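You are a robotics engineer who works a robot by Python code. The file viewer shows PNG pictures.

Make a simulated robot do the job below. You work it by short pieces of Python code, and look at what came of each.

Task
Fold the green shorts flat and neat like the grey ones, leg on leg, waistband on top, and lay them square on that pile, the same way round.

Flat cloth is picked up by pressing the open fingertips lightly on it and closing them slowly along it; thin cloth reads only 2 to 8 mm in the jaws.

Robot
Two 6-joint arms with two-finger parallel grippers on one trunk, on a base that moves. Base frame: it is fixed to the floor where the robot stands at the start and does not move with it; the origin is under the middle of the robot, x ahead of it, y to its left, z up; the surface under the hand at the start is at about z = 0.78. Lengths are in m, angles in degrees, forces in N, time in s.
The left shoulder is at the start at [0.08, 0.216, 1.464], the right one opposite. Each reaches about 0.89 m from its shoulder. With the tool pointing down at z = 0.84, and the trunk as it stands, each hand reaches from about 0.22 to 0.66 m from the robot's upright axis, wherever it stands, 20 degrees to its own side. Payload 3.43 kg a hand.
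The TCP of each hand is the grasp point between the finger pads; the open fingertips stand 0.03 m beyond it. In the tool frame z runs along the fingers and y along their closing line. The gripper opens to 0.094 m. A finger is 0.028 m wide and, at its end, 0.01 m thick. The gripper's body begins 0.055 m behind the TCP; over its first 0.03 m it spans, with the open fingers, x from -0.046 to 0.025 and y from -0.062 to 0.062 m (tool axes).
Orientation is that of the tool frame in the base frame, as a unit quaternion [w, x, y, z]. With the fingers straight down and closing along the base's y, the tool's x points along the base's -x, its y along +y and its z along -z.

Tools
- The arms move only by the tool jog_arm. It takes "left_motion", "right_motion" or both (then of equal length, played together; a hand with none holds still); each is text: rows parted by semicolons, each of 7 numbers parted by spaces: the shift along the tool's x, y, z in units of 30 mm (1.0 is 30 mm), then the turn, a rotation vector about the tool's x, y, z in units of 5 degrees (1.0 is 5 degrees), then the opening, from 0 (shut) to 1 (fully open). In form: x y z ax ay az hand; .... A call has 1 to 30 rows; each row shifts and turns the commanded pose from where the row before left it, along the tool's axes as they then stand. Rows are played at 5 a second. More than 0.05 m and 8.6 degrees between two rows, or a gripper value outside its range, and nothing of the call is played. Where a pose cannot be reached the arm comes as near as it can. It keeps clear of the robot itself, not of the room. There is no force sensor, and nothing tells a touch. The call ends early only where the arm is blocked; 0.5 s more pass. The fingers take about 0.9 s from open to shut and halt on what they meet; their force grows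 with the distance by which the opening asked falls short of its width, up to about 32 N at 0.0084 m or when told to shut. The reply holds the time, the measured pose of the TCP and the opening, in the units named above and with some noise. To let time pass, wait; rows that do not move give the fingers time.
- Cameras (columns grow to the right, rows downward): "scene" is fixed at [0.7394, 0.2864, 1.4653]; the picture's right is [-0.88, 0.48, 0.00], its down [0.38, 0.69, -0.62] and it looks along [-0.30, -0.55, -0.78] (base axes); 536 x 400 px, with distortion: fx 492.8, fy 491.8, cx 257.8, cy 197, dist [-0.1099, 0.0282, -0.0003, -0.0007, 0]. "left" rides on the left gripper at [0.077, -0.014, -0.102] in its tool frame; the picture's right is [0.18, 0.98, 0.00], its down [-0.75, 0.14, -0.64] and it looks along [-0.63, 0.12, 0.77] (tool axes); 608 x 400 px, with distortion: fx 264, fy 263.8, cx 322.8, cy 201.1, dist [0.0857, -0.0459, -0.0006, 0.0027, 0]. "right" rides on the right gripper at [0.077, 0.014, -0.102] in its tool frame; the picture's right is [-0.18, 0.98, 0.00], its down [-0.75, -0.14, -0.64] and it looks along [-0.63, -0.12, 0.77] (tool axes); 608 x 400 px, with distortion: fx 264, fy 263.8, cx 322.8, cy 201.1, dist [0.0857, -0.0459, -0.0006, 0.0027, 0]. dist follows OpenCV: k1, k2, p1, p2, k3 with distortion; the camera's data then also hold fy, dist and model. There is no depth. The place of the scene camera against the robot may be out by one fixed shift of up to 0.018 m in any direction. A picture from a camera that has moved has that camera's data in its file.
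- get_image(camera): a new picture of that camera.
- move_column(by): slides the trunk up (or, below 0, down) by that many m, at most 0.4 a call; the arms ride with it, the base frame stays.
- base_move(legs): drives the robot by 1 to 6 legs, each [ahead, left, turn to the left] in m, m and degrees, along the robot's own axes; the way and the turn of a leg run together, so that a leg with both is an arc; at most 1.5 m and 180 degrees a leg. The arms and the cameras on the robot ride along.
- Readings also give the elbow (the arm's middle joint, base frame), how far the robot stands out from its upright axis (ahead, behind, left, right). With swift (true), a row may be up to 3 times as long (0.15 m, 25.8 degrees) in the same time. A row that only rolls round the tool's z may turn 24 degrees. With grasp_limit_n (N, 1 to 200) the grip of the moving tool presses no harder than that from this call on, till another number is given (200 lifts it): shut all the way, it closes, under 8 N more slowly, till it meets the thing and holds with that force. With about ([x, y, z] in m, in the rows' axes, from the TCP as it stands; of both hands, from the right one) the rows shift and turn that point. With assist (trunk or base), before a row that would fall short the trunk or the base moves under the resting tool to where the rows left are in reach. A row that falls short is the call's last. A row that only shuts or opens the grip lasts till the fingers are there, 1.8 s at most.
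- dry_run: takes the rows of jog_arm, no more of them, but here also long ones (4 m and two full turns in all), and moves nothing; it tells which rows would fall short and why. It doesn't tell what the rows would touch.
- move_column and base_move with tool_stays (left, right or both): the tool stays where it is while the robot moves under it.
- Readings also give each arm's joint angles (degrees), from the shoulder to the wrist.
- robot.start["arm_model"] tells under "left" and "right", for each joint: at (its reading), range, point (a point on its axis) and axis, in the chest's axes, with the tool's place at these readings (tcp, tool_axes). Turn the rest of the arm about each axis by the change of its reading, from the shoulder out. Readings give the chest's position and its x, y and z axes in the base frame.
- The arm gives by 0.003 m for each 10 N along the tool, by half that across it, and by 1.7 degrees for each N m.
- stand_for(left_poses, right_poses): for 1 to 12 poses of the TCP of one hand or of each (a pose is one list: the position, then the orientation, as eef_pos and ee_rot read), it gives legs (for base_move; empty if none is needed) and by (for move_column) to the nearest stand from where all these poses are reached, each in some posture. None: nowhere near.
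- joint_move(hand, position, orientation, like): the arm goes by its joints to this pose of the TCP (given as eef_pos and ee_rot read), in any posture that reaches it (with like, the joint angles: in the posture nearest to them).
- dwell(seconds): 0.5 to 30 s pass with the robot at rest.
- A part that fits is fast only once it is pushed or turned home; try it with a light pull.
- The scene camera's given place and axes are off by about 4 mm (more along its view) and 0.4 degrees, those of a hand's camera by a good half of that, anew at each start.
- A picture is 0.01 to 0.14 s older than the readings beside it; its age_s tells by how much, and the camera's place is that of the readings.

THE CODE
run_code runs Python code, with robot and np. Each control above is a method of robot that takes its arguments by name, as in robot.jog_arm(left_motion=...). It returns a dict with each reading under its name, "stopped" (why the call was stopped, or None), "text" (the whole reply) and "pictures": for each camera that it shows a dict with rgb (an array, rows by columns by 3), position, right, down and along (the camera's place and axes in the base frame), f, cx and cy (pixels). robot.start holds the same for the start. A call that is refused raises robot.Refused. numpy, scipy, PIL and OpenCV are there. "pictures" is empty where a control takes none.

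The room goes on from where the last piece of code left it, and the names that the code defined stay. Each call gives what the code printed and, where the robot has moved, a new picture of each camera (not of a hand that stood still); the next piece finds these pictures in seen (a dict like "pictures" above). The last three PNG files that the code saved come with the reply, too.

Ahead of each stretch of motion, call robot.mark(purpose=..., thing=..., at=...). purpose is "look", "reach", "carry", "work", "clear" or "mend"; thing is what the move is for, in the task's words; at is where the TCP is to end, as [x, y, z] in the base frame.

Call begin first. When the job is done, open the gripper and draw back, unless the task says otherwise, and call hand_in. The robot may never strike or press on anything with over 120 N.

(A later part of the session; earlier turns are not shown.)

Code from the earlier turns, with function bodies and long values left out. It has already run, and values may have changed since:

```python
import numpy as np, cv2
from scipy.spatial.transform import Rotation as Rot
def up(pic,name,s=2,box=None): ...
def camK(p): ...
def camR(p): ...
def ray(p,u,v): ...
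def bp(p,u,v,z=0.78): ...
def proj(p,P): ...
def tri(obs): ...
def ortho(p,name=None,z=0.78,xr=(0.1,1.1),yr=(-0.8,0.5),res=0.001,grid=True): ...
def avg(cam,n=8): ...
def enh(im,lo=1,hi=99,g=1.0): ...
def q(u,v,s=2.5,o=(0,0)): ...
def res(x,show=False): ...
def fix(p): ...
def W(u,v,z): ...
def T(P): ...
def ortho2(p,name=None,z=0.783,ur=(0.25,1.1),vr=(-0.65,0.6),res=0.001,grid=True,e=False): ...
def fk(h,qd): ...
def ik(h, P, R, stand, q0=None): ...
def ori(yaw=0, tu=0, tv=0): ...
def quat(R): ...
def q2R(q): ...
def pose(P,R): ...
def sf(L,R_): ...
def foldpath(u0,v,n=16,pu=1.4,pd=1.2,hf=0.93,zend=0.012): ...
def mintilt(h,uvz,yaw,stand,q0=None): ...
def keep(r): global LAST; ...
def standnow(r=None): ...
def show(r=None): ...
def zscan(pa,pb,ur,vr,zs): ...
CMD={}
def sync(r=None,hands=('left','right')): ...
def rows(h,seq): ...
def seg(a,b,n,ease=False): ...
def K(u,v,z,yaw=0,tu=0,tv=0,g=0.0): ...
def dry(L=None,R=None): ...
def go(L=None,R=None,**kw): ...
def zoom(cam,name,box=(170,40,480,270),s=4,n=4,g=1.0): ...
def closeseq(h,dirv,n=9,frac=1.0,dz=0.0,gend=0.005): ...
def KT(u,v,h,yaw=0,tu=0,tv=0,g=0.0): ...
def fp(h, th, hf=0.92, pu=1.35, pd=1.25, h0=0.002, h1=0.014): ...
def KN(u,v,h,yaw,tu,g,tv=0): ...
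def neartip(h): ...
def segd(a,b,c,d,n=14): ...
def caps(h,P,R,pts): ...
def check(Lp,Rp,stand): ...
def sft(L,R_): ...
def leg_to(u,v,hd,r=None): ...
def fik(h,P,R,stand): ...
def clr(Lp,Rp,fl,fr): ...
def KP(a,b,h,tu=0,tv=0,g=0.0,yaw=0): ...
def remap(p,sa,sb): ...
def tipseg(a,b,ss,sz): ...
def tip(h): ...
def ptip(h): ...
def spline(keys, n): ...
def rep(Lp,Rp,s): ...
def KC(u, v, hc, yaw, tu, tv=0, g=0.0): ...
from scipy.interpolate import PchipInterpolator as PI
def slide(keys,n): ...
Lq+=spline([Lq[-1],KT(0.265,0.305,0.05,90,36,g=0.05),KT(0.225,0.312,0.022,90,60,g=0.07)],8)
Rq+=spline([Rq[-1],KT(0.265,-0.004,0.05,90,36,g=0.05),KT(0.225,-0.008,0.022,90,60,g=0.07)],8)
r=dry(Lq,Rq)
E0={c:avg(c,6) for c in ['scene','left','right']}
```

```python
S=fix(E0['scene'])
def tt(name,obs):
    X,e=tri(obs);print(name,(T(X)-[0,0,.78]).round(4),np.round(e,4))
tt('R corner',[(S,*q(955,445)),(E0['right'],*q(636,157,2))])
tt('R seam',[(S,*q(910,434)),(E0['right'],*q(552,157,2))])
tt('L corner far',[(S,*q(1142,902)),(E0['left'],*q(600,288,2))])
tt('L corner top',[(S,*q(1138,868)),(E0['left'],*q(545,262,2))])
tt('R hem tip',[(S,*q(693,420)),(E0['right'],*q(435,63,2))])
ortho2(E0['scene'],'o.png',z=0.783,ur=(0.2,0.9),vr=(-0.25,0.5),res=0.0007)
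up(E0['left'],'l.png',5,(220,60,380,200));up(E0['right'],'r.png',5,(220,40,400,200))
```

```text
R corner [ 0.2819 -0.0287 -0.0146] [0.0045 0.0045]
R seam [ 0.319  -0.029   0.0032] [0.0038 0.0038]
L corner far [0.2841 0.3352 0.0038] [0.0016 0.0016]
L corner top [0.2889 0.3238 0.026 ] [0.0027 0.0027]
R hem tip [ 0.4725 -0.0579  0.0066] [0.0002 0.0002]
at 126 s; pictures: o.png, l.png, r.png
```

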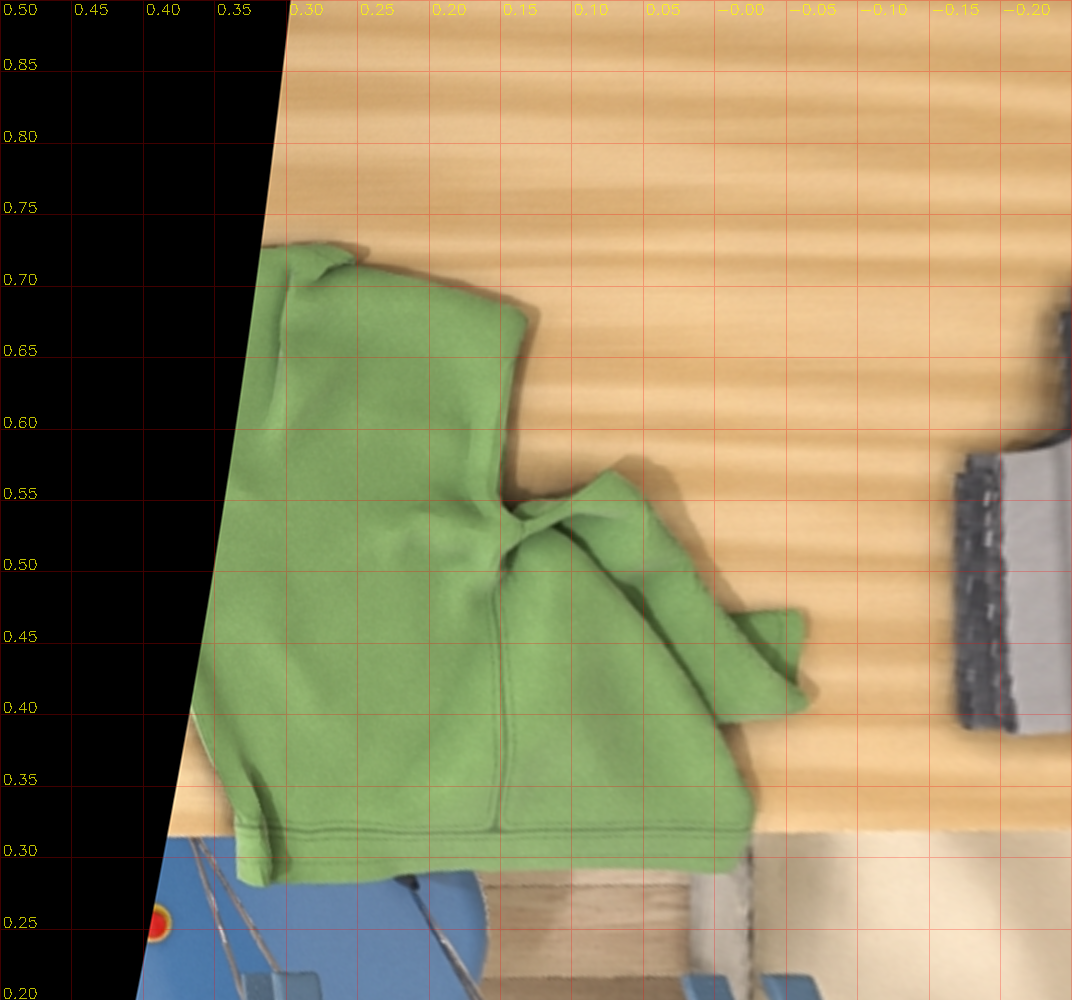

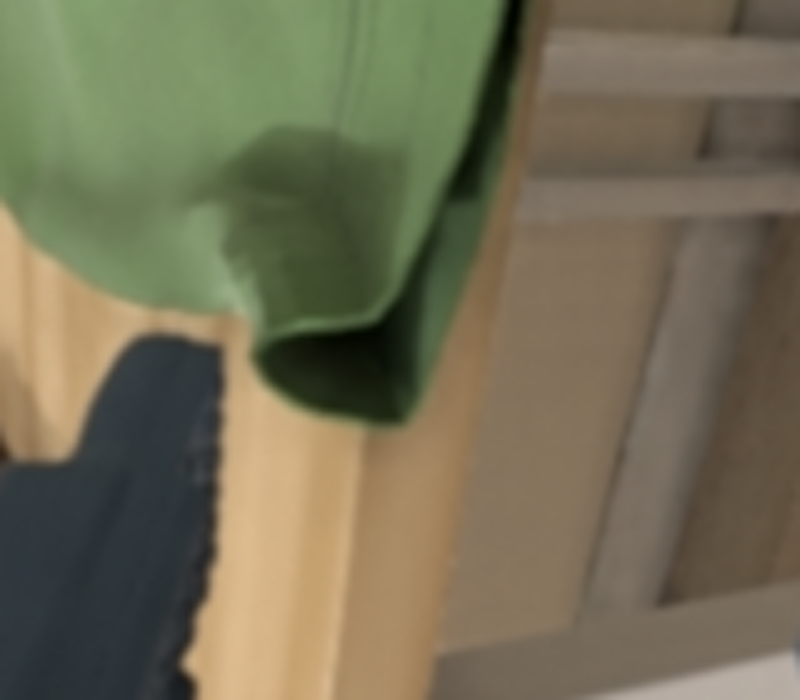

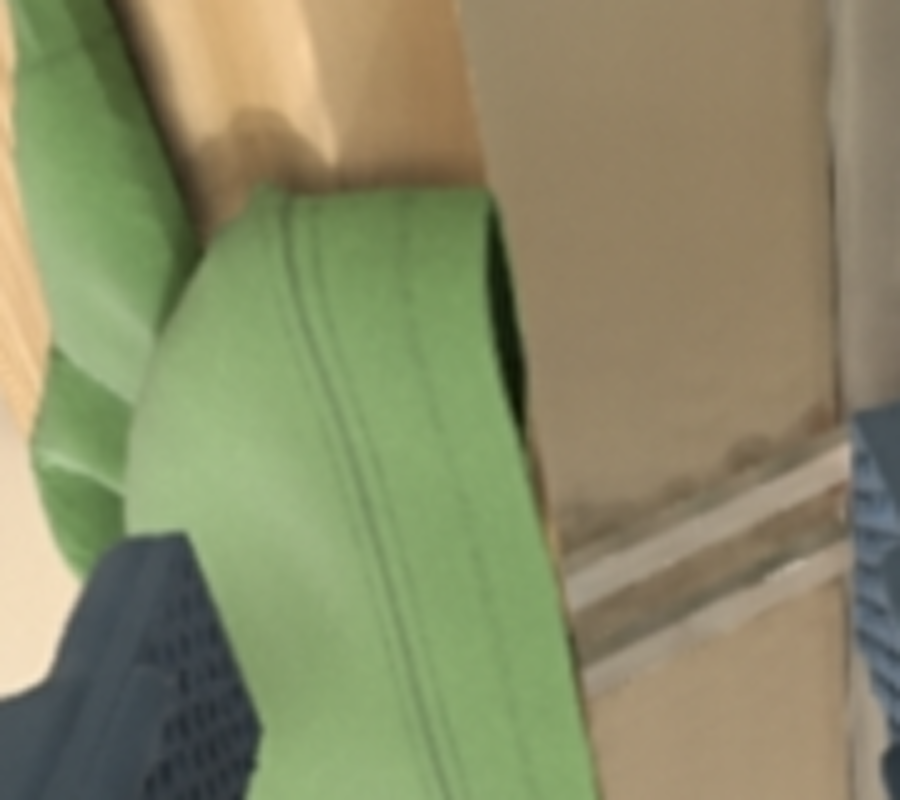

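```python
L1=KT(0.309,0.285,0.004,90,60,g=.07);R1=KT(0.309,-0.008,0.004,90,60,g=.07)
Lp=spline([CMD['left'],KT(0.27,0.295,0.006,90,60,g=.07),L1],6);Rp=spline([CMD['right'],KT(0.27,-0.008,0.004,90,60,g=.07),R1],6)
for g_l,g_r in zip([0.055,0.04,0.028,0.018,0.012,0.008,0.008],[0.055,0.04,0.028,0.018,0.01,0.0,0.0]):
    Lp.append((L1[0],L1[1],g_l));Rp.append((R1[0],R1[1],g_r))
r=dry(Lp,Rp)
```

```text
every row is in reach
at 126 s; pictures: scene
```

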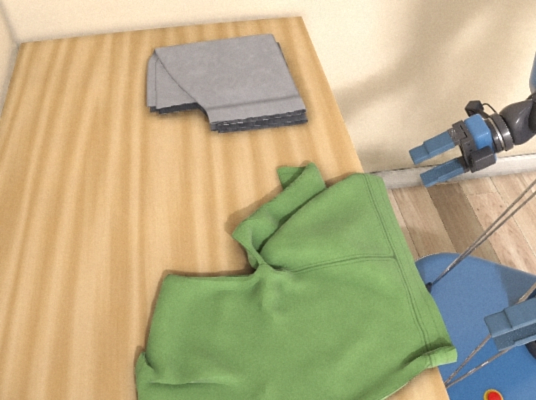

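```python
robot.mark(purpose='mend',thing='green shorts',at=[float(x) for x in R1[0]])
r=go(Lp[:6],Rp[:6])
E1={c:avg(c,3) for c in ['scene','left','right']}
up(E1['scene'],'s.png',2);up(E1['left'],'l.png',3,(150,60,500,300));up(E1['right'],'r.png',3,(150,60,500,300))
```

```text
t 127.9 stopped None stand [-0.097  0.146 -0.3    1.295]
  left [0.284  0.2852 0.7988] open 0.0702 z [ 0.864 -0.001 -0.503] x [-0. -1. -0.] [-31.9, -32.8, 0.0, 117.0, -47.0, -38.6, 147.3]
  right [ 0.2841 -0.0087  0.798 ] open 0.0696 z [ 0.865  0.001 -0.502] x [ 0. -1.  0.] [-25.2, -34.1, 0.0, 117.5, -42.0, -33.2, -39.9]
  err left [ 0.001   0.0002 -0.0002]
  err right [ 0.0011 -0.0007 -0.001 ]
at 128 s; pictures: scene, right, left, s.png, l.png, r.png
```

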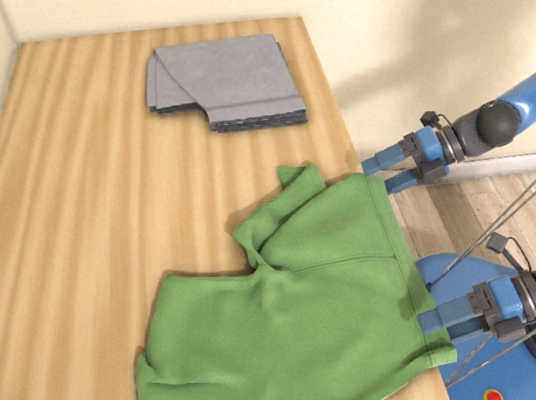

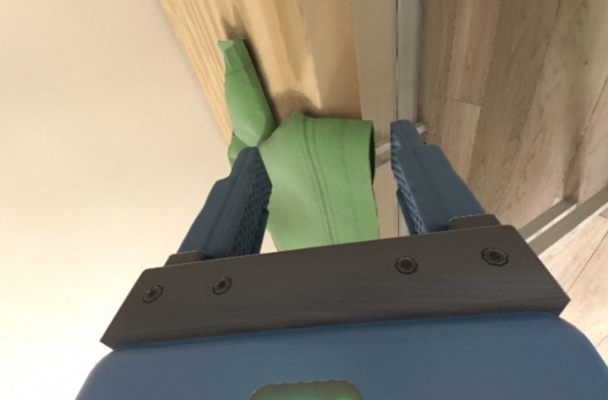

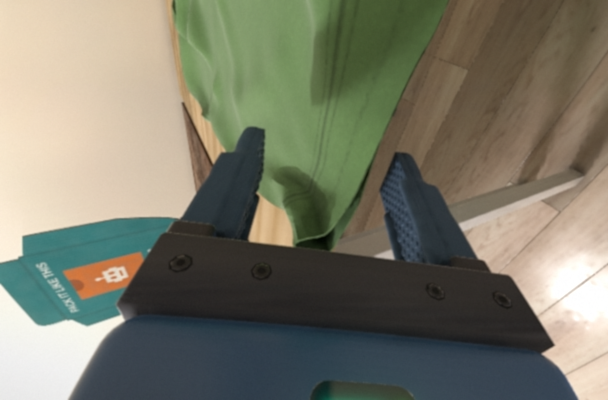

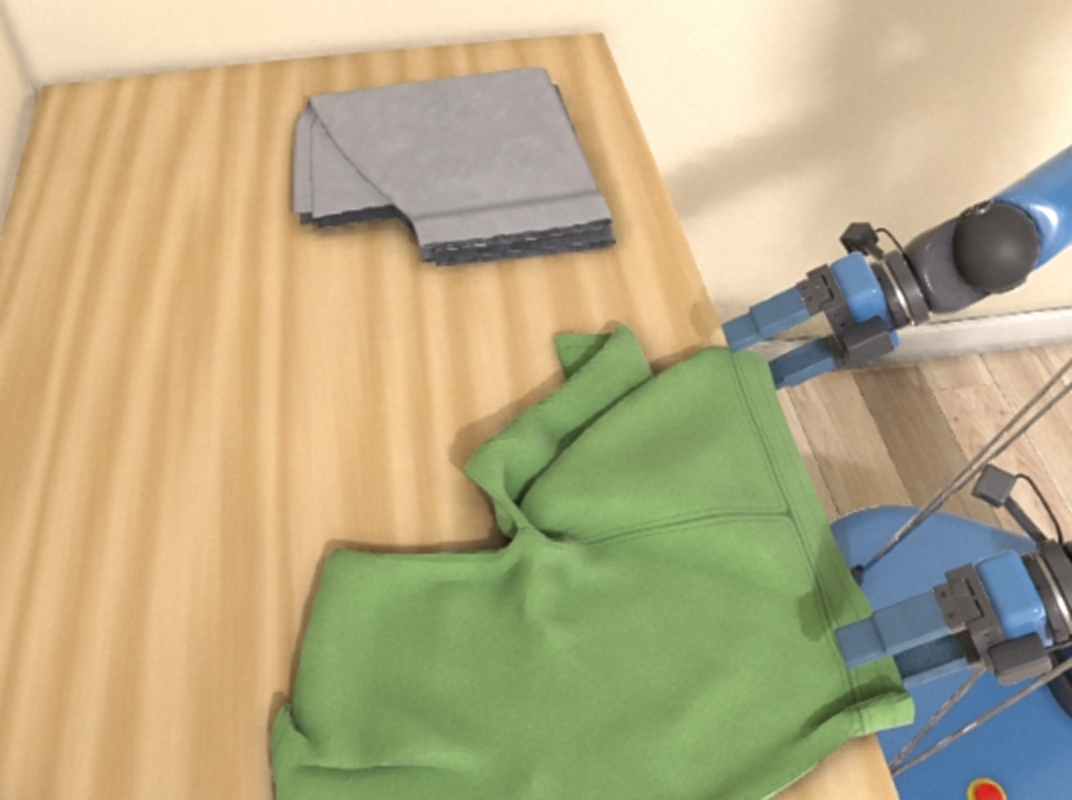

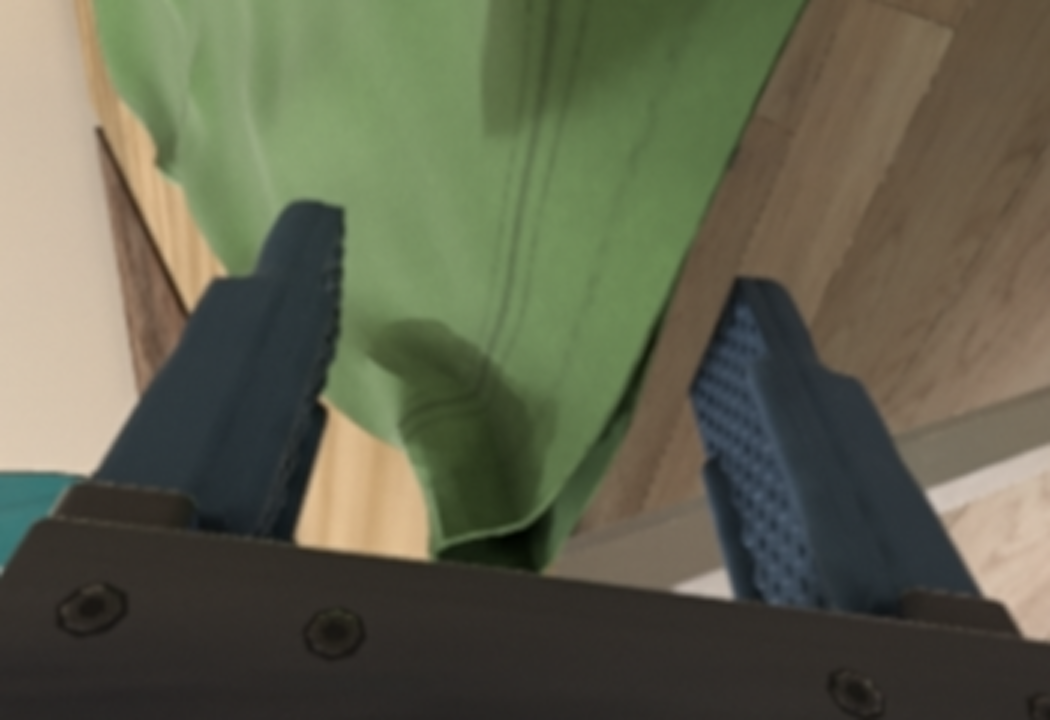

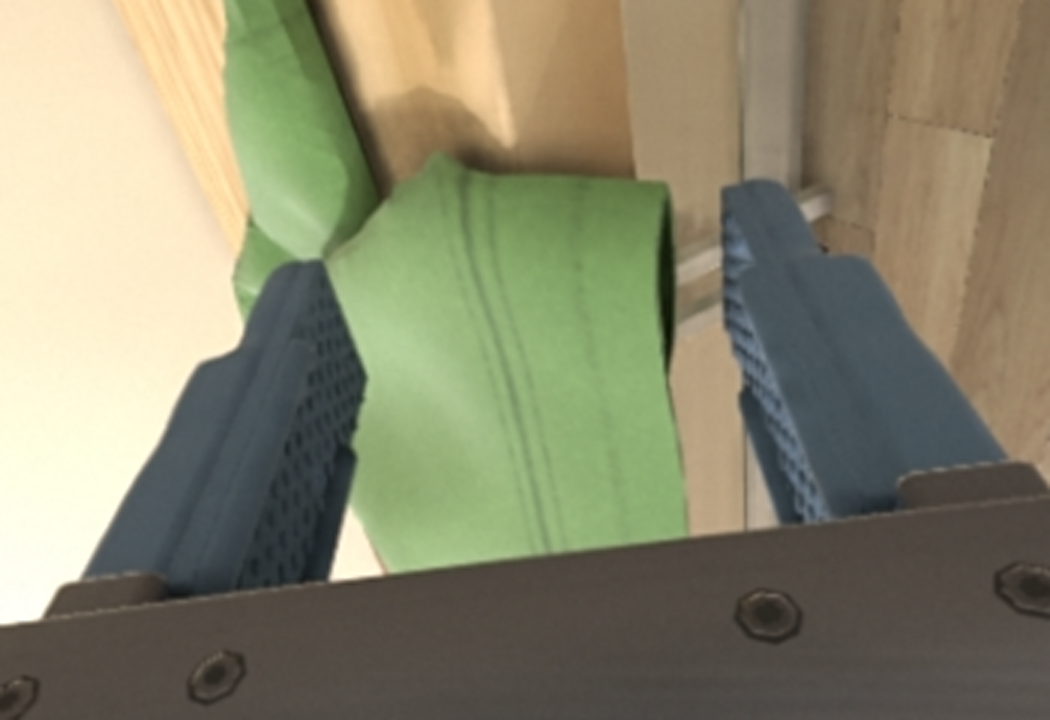

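```python
def KL(u,v,h,g,yaw=90,tu=60):
    s,c=np.sin(np.radians(tu)),np.cos(np.radians(tu))
    return KT(u+g/2*c,v,h+g/2*s,yaw,tu,g=g)
sc=[(0.304,-0.032,0.07),(0.305,-0.022,0.066),(0.306,-0.012,0.058),(0.307,-0.003,0.048),(0.307,0.001,0.036),(0.307,0.002,0.025),(0.3075,0.002,0.016),(0.308,0.002,0.008)]
Lp=[KL(u,0.285,h,g) for u,h,g in sc];Rp=[KL(u,-0.008,h,g) for u,h,g in sc]
Lp+=[Lp[-1]]*2;Rp+=[(Rp[-1][0],Rp[-1][1],0.0)]*2
robot.mark(purpose='mend',thing='green shorts',at=[float(x) for x in Rp[-1][0]])
r=go(Lp,Rp)
E1={c:avg(c,3) for c in ['scene','left','right']}
up(E1['scene'],'s.png',4,(300,130,536,400));up(E1['left'],'l.png',4,(200,80,450,280));up(E1['right'],'r.png',4,(200,60,450,260))
```

```text
t 131.1 stopped None stand [-0.097  0.146 -0.3    1.295]
  left [0.2846 0.2848 0.8001] open 0.0081 z [ 0.867 -0.002 -0.499] x [-0. -1.  0.] [-31.9, -32.8, 0.0, 117.1, -47.1, -38.5, 147.5]
  right [ 0.2852 -0.0079  0.7994] open 0.0033 z [ 0.866  0.004 -0.501] x [ 0.01 -1.    0.  ] [-25.2, -34.0, 0.0, 117.6, -41.7, -33.3, -40.3]
  err left [ 0.0006 -0.0002 -0.0004]
  err right [ 0.0012  0.0001 -0.0011]
at 131 s; pictures: scene, right, left, s.png, l.png, r.png
```

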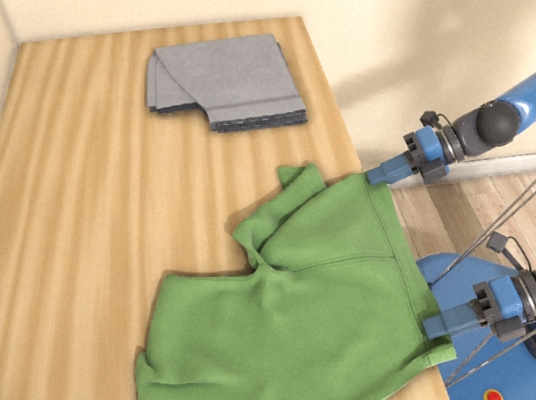

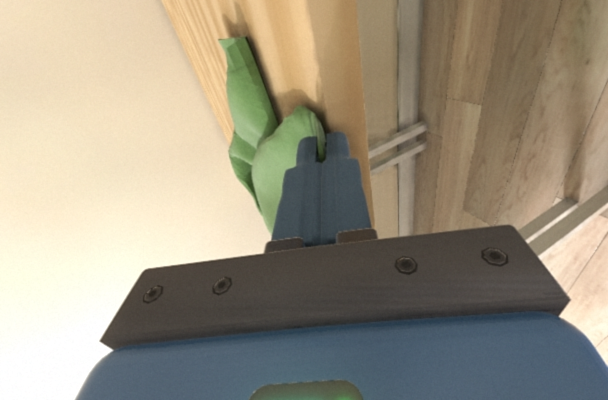

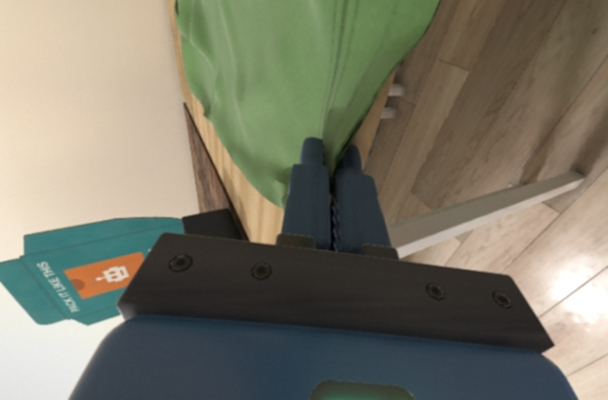

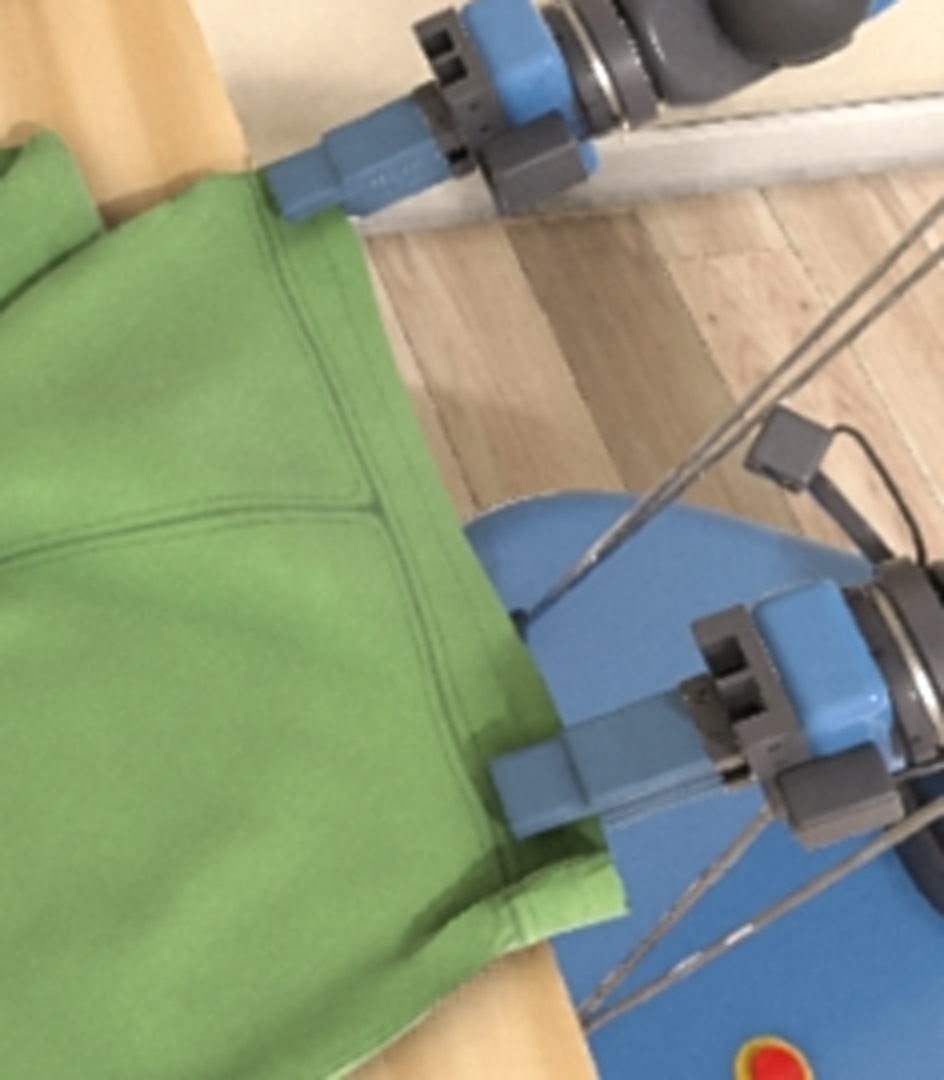

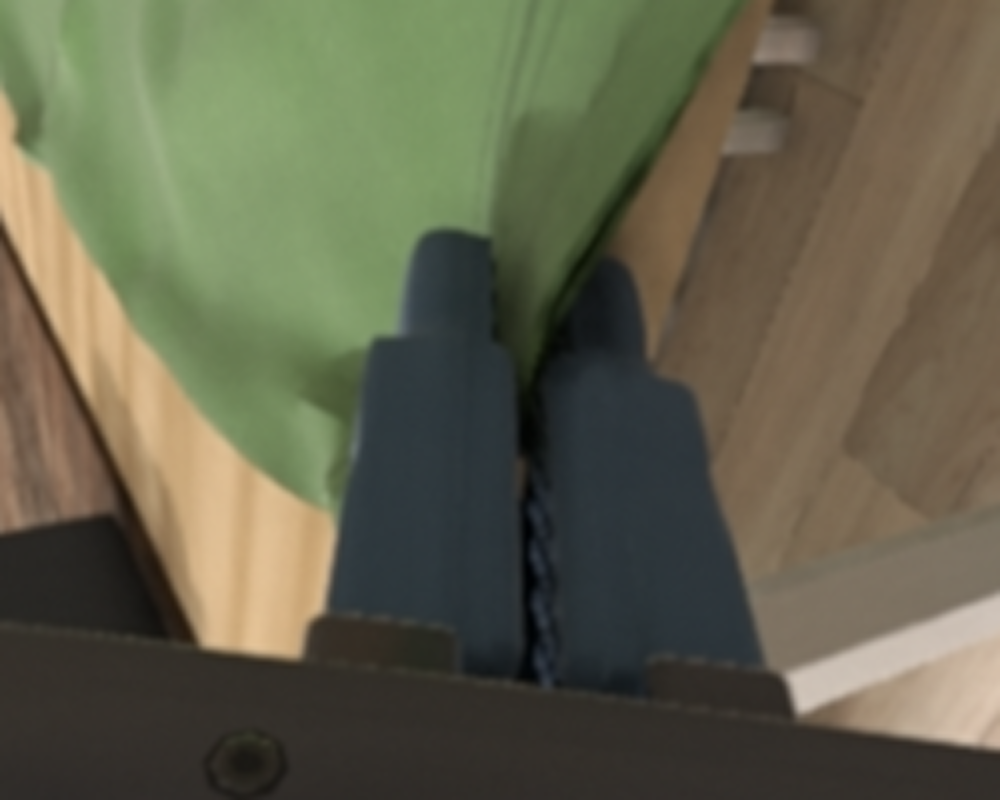

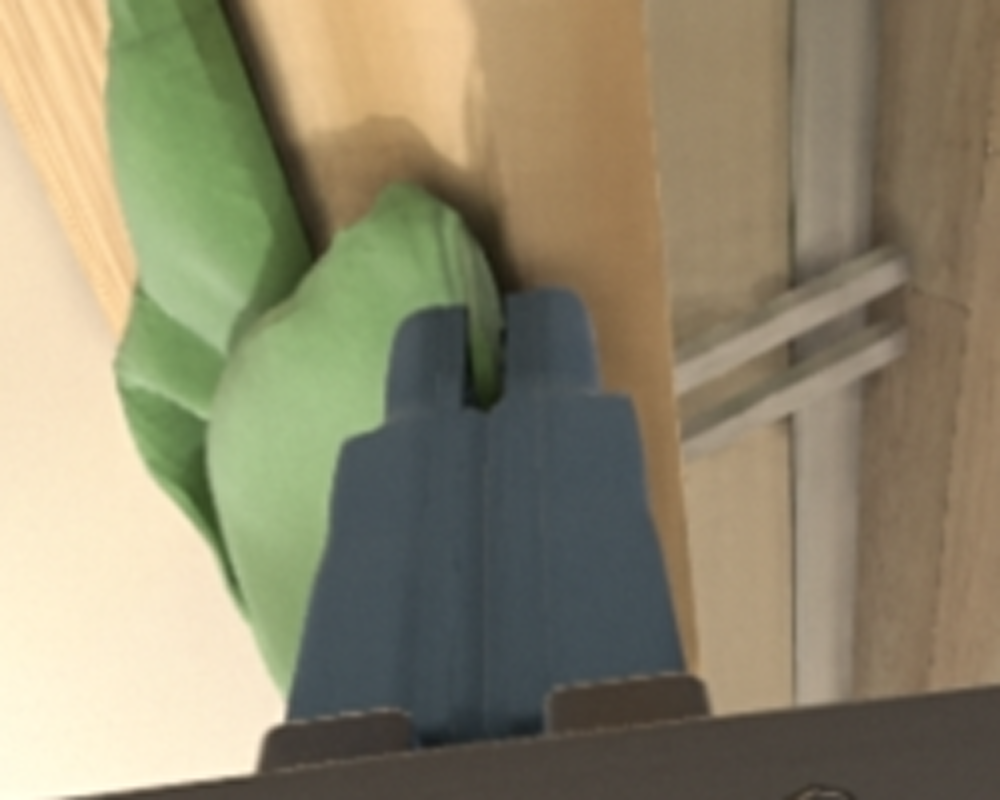

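```python
L2=KL(0.308,0.326,0.002,0.008)
robot.mark(purpose='mend',thing='green shorts',at=[float(x) for x in L2[0]])
r=go(seg(CMD['left'],L2,6,True))
E1={c:avg(c,3) for c in ['scene','left']}
up(E1['scene'],'s.png',6,(370,260,536,400));up(E1['left'],'l.png',4,(200,60,450,280))
```

```text
t 132.6 stopped None stand [-0.097  0.146 -0.3    1.295]
  left [0.2843 0.3256 0.8006] open 0.0081 z [ 0.867 -0.005 -0.498] x [-0. -1.  0.] [-16.4, -35.5, 0.0, 118.4, -31.6, -27.4, 127.2]
  right [ 0.2852 -0.0078  0.7995] open 0.0033 z [ 0.866  0.004 -0.501] x [ 0.01 -1.    0.  ] [-25.2, -34.0, 0.0, 117.6, -41.7, -33.3, -40.3]
  err left [ 0.0003 -0.0004  0.0001]
  err right [ 0.0012  0.0002 -0.001 ]
at 133 s; pictures: scene, left, s.png, l.png
```

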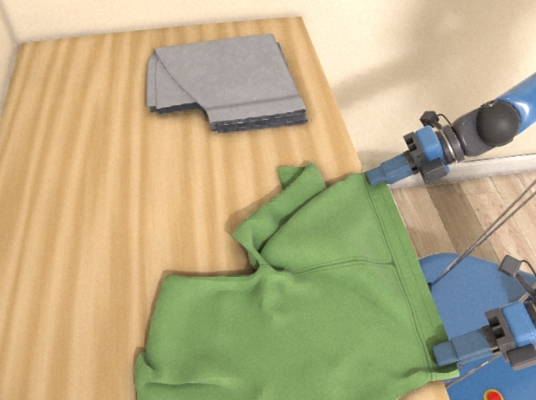

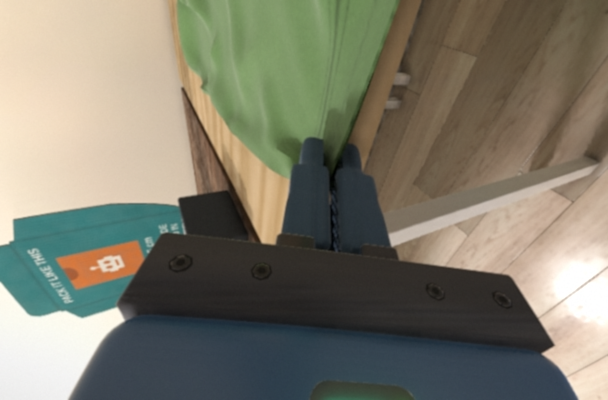

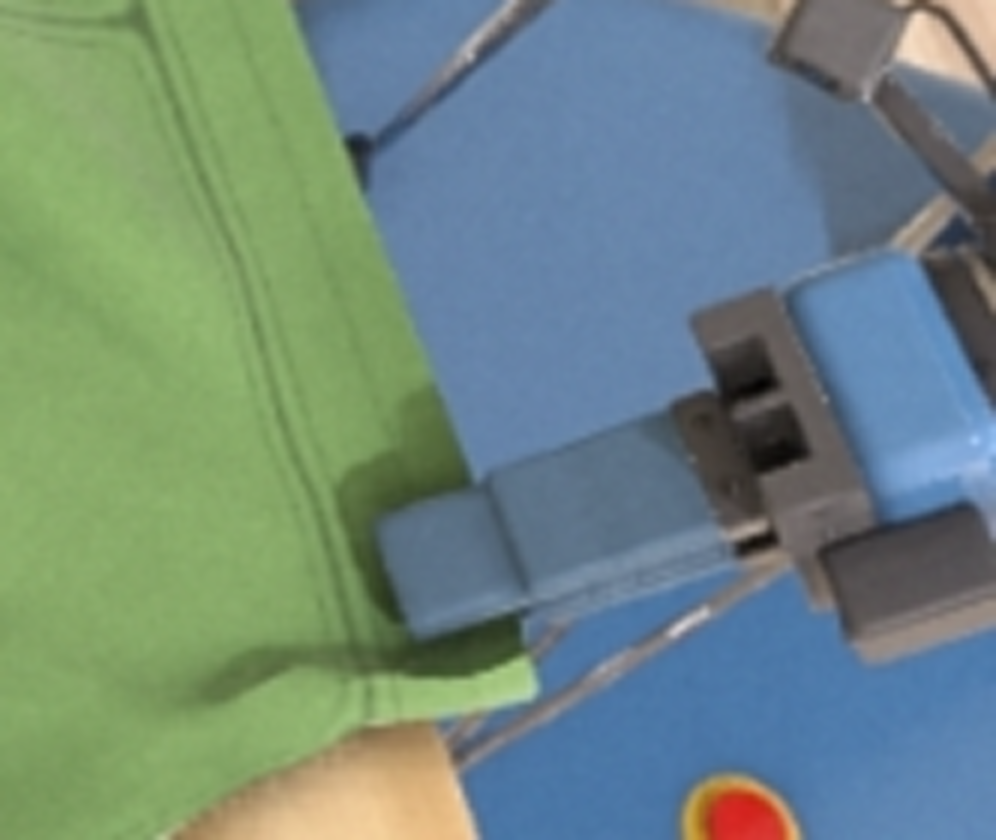

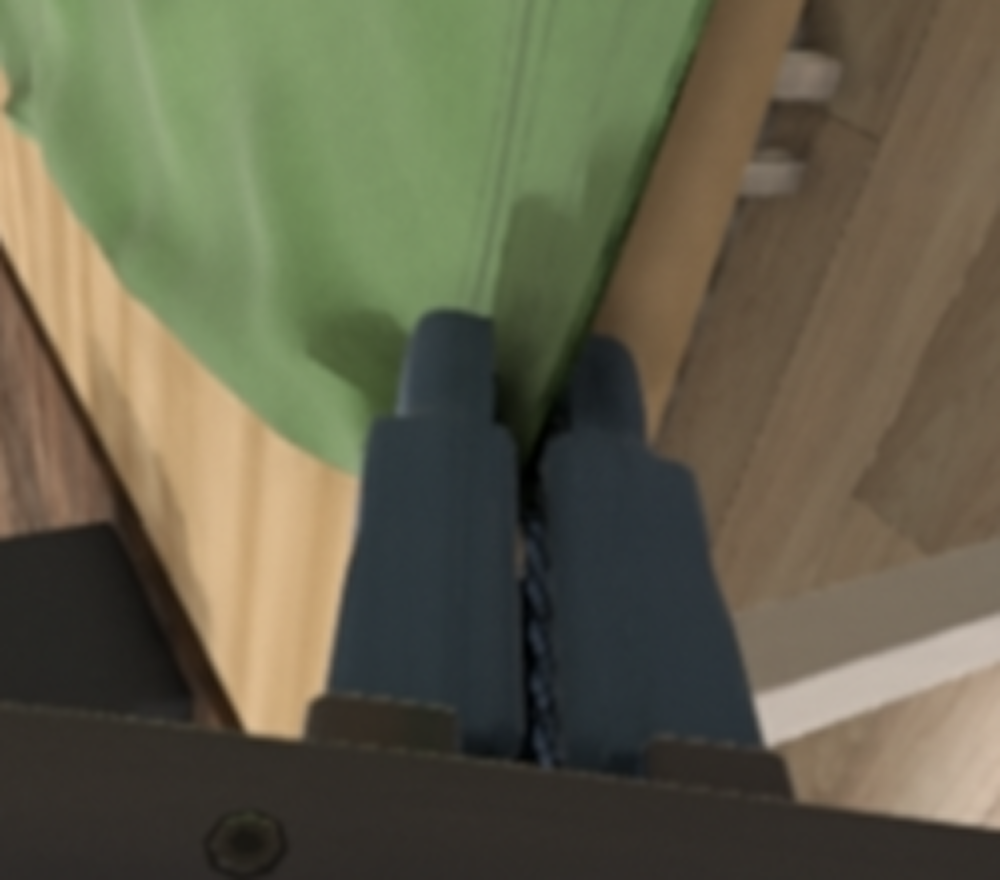

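```python
L2=KL(0.3105,0.347,0.003,0.008)
robot.mark(purpose='mend',thing='green shorts',at=[float(x) for x in L2[0]])
r=go(seg(CMD['left'],L2,4,True)+[(L2[0],L2[1],0.0)])
E1={c:avg(c,3) for c in ['scene','left']}
up(E1['scene'],'s.png',6,(370,260,536,400));up(E1['left'],'l.png',4,(200,60,450,280))
```

```text
t 134.5 stopped None stand [-0.097  0.146 -0.3    1.295]
  left [0.2869 0.3468 0.8011] open 0.0033 z [ 0.866 -0.003 -0.5  ] x [-0. -1.  0.] [-7.0, -35.8, 0.0, 118.7, -14.7, -23.7, 107.2]
  right [ 0.2852 -0.0078  0.7994] open 0.0033 z [ 0.866  0.004 -0.501] x [ 0.01 -1.    0.  ] [-25.2, -34.0, 0.0, 117.6, -41.7, -33.3, -40.4]
  err left [ 0.0004 -0.0002 -0.0004]
  err right [ 0.0012  0.0002 -0.0011]
at 135 s; pictures: scene, left, s.png, l.png
```

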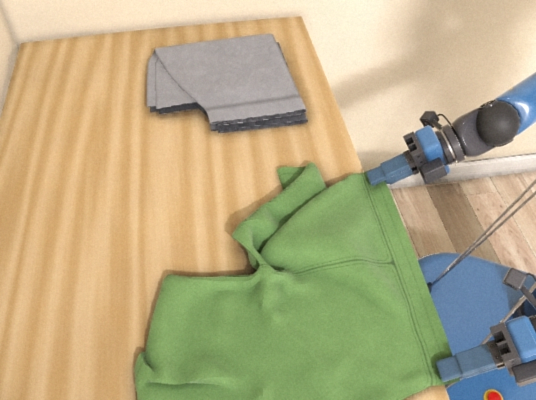

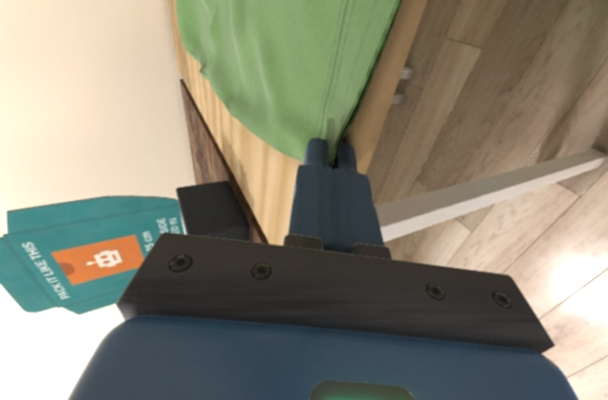

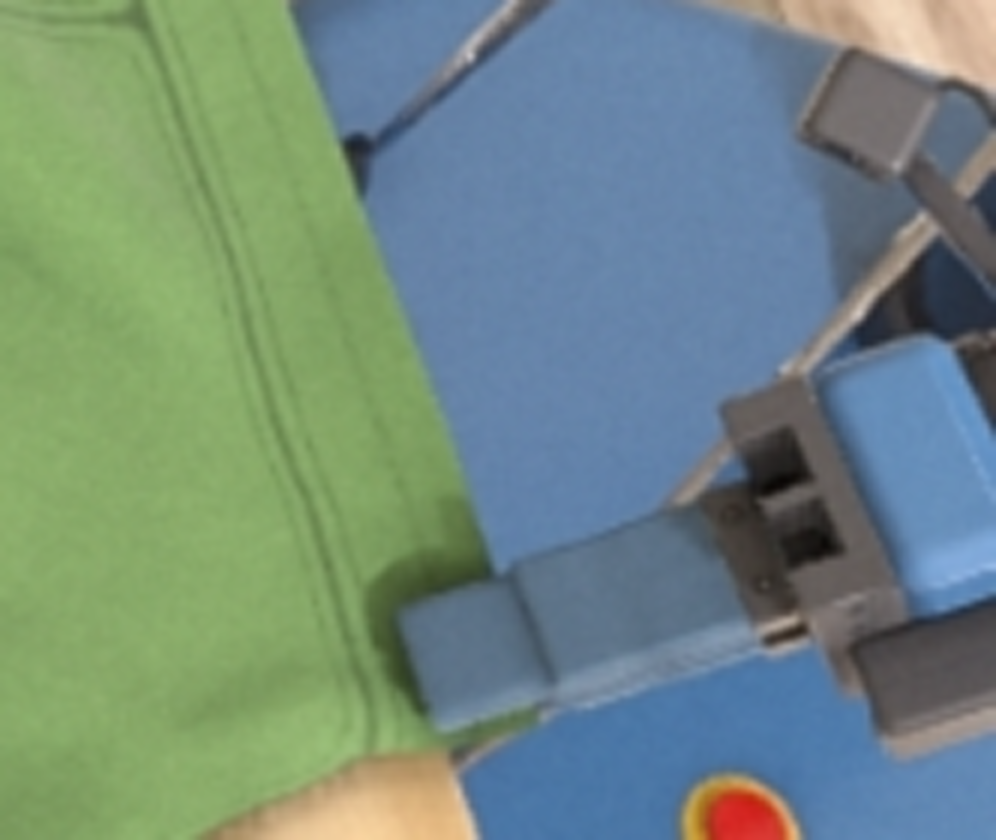

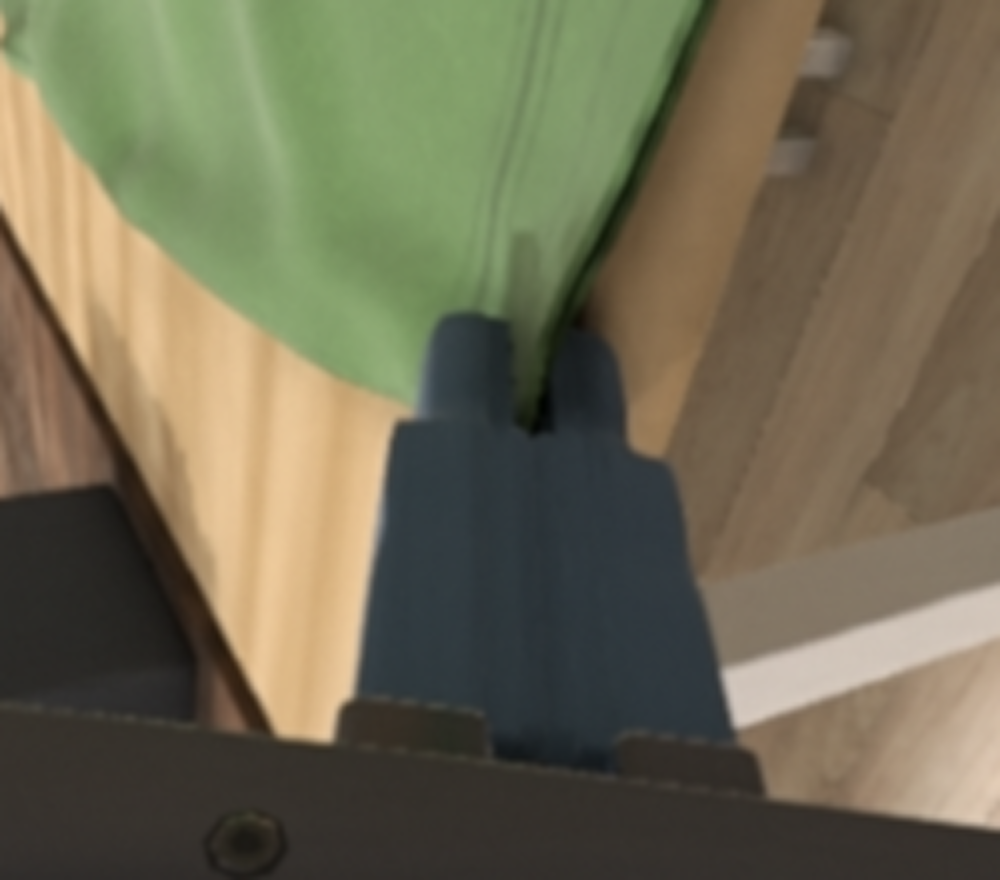

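```python
def both(keys,n,vc=None):
    # keys: (u,h,tu,vc)
    L=spline([CMD['left']]+[KT(u,vc+0.177,h,90,tu) for u,h,tu,vc in keys],n)
    R=spline([CMD['right']]+[KT(u,vc-0.177,h,90,tu) for u,h,tu,vc in keys],n)
    return L,R
def steps(h,P):
    p=CMD[h];m=0;a=0
    for k in P:
        m=max(m,np.linalg.norm(k[0]-p[0]));a=max(a,np.degrees(Rot.from_matrix(p[1].T@k[1]).magnitude()));p=k
    return round(m,4),round(a,1)
for uu,tu in [(0.82,60),(0.82,70),(0.86,72)]:
    Lp,Rp=both([(0.35,0.17,60,0.168),(0.47,0.38,62,0.163),(0.65,0.51,tu-3,0.16),(uu,0.53,tu,0.16)],24)
    print(uu,tu,steps('left',Lp));dry(Lp,Rp);rep(Lp[-1],Rp[-1],standnow())
```

```text
0.82 60 (np.float64(0.0511), np.float64(1.0))
left hand would fall short: row 8, 9, 10, 11, 12, 13, 14 (row 8: joint 3 at its end (1 is at the shoulder); short by 0.019 m and 0.0 degrees; another posture of the arm reaches the last pose; with assist the robot looks for a place from which the rows are in reach)
right hand would fall short: row 9, 10, 11, 12 (row 9: joint 3 at its end (1 is at the shoulder); short by 0.048 m and 0.0 degrees; another posture of the arm reaches the last pose; with assist the robot looks for a place from which the rows are in reach)
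True 0.254 [ -2.  78.   0.  50.  -2. -69.  92.] [ -5.  79.   0.  48.  -4. -68. -86.] elb [0.35 0.35 1.26] [ 0.34 -0.04  1.26]
0.82 70 (np.float64(0.0511), np.float64(1.0))
left hand would fall short: row 8, 9, 10, 11, 12, 13, 14 (row 8: joint 3 at its end (1 is at the shoulder); short by 0.019 m and 0.0 degrees; another posture of the arm reaches the last pose; with assist the robot looks for a place from which the rows are in reach)
right hand would fall short: row 9, 10, 11, 12 (row 9: joint 3 at its end (1 is at the shoulder); short by 0.048 m and 0.0 degrees; another posture of the arm reaches the last pose; with assist the robot looks for a place from which the rows are in reach)
True 0.254 [ -2.  70.   0.  61.  -2. -61.  92.] [ -5.  71.   0.  59.  -5. -61. -86.] elb [0.34 0.35 1.21] [ 0.33 -0.04  1.21]
0.86 72 (np.float64(0.0511), np.float64(1.4))
left hand would fall short: row 8, 9, 10, 11, 12, 13, 14 (row 8: joint 3 at its end (1 is at the shoulder); short by 0.019 m and 0.0 degrees; another posture of the arm reaches the last pose; with assist the robot looks for a place from which the rows are in reach)
right hand would fall short: row 9, 10, 11, 12 (row 9: joint 3 at its end (1 is at the shoulder); short by 0.048 m and 0.0 degrees; another posture of the arm reaches the last pose; with assist the robot looks for a place from which the rows are in reach)
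True 0.254 [ -2.  77.   0.  43.  -3. -49.  92.] [ -5.  78.   0.  41.  -6. -48. -85.] elb [0.34 0.35 1.25] [ 0.34 -0.04  1.26]
at 135 s; pictures: scene
```

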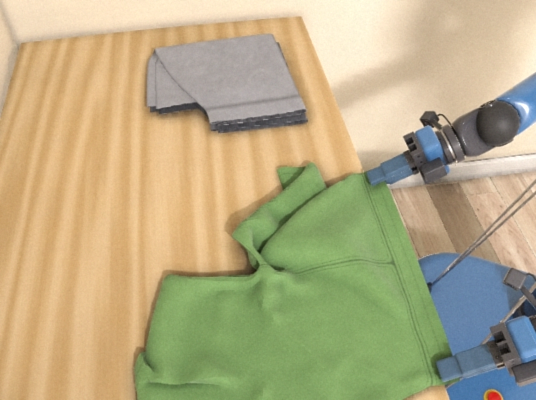

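```python
Lp,Rp=both([(0.43,0.14,60,0.168),(0.57,0.30,62,0.164),(0.71,0.46,66,0.16),(0.86,0.53,70,0.16)],24)
print(steps('left',Lp));dry(Lp,Rp)
for i in [5,10,15,20,23]: rep(Lp[i],Rp[i],standnow())
```

```text
(np.float64(0.0447), np.float64(0.8))
every row is in reach
True 0.254 [ -4. -20.   0. 130.  -5. -50.  95.] [-15. -18.   0. 128. -17. -53. -72.] elb [-0.1   0.37  0.94] [-0.09 -0.09  0.94]
True 0.254 [ -3.  12.   0. 126.  -3. -76.  92.] [-10.  13.   0. 125.  -8. -76. -84.] elb [0.09 0.36 0.95] [ 0.1  -0.05  0.95]
True 0.254 [ -3.  45.   0. 103.  -3. -82.  92.] [ -7.  45.   0. 102.  -6. -82. -87.] elb [0.26 0.35 1.06] [ 0.26 -0.04  1.07]
True 0.254 [ -2.  67.   0.  67.  -2. -65.  92.] [ -5.  67.   0.  66.  -5. -65. -86.] elb [0.33 0.35 1.19] [ 0.33 -0.04  1.19]
True 0.254 [ -2.  79.   0.  41.  -3. -50.  92.] [ -5.  80.   0.  38.  -6. -49. -85.] elb [0.35 0.35 1.26] [ 0.34 -0.04  1.27]
at 135 s; pictures: scene
```

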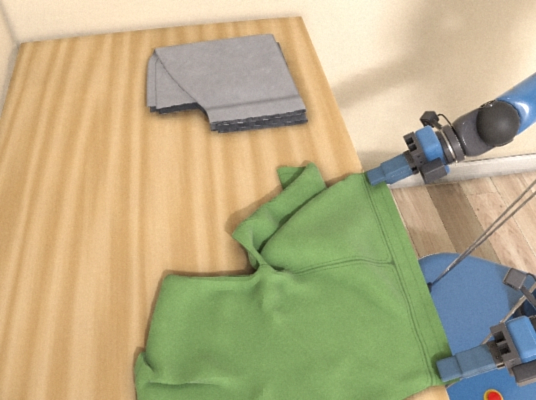

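```python
robot.mark(purpose='mend',thing='green shorts',at=[float(x) for x in Rp[-1][0]])
r=go(Lp,Rp)
E2={c:avg(c,3) for c in ['scene','left','right']}
up(E2['scene'],'s.png',2);up(E2['left'],'l.png',2);up(E2['right'],'r.png',2)
```

```text
t 140.6 stopped None stand [-0.097  0.146 -0.3    1.295]
  left [0.8324 0.3369 1.3197] open 0.0033 z [ 0.94   0.    -0.342] x [ 0. -1.  0.] [-2.3, 79.4, 0.0, 40.2, -2.9, -49.7, 92.8]
  right [ 0.8329 -0.0171  1.3179] open 0.0033 z [ 0.938 -0.001 -0.346] x [-0. -1.  0.] [-4.5, 80.2, 0.0, 38.3, -5.6, -48.9, -84.9]
  err left [ 0.0006 -0.0001 -0.0006]
  err right [ 0.0011 -0.0001 -0.0024]
at 141 s; pictures: scene, right, left, s.png, l.png, r.png
```

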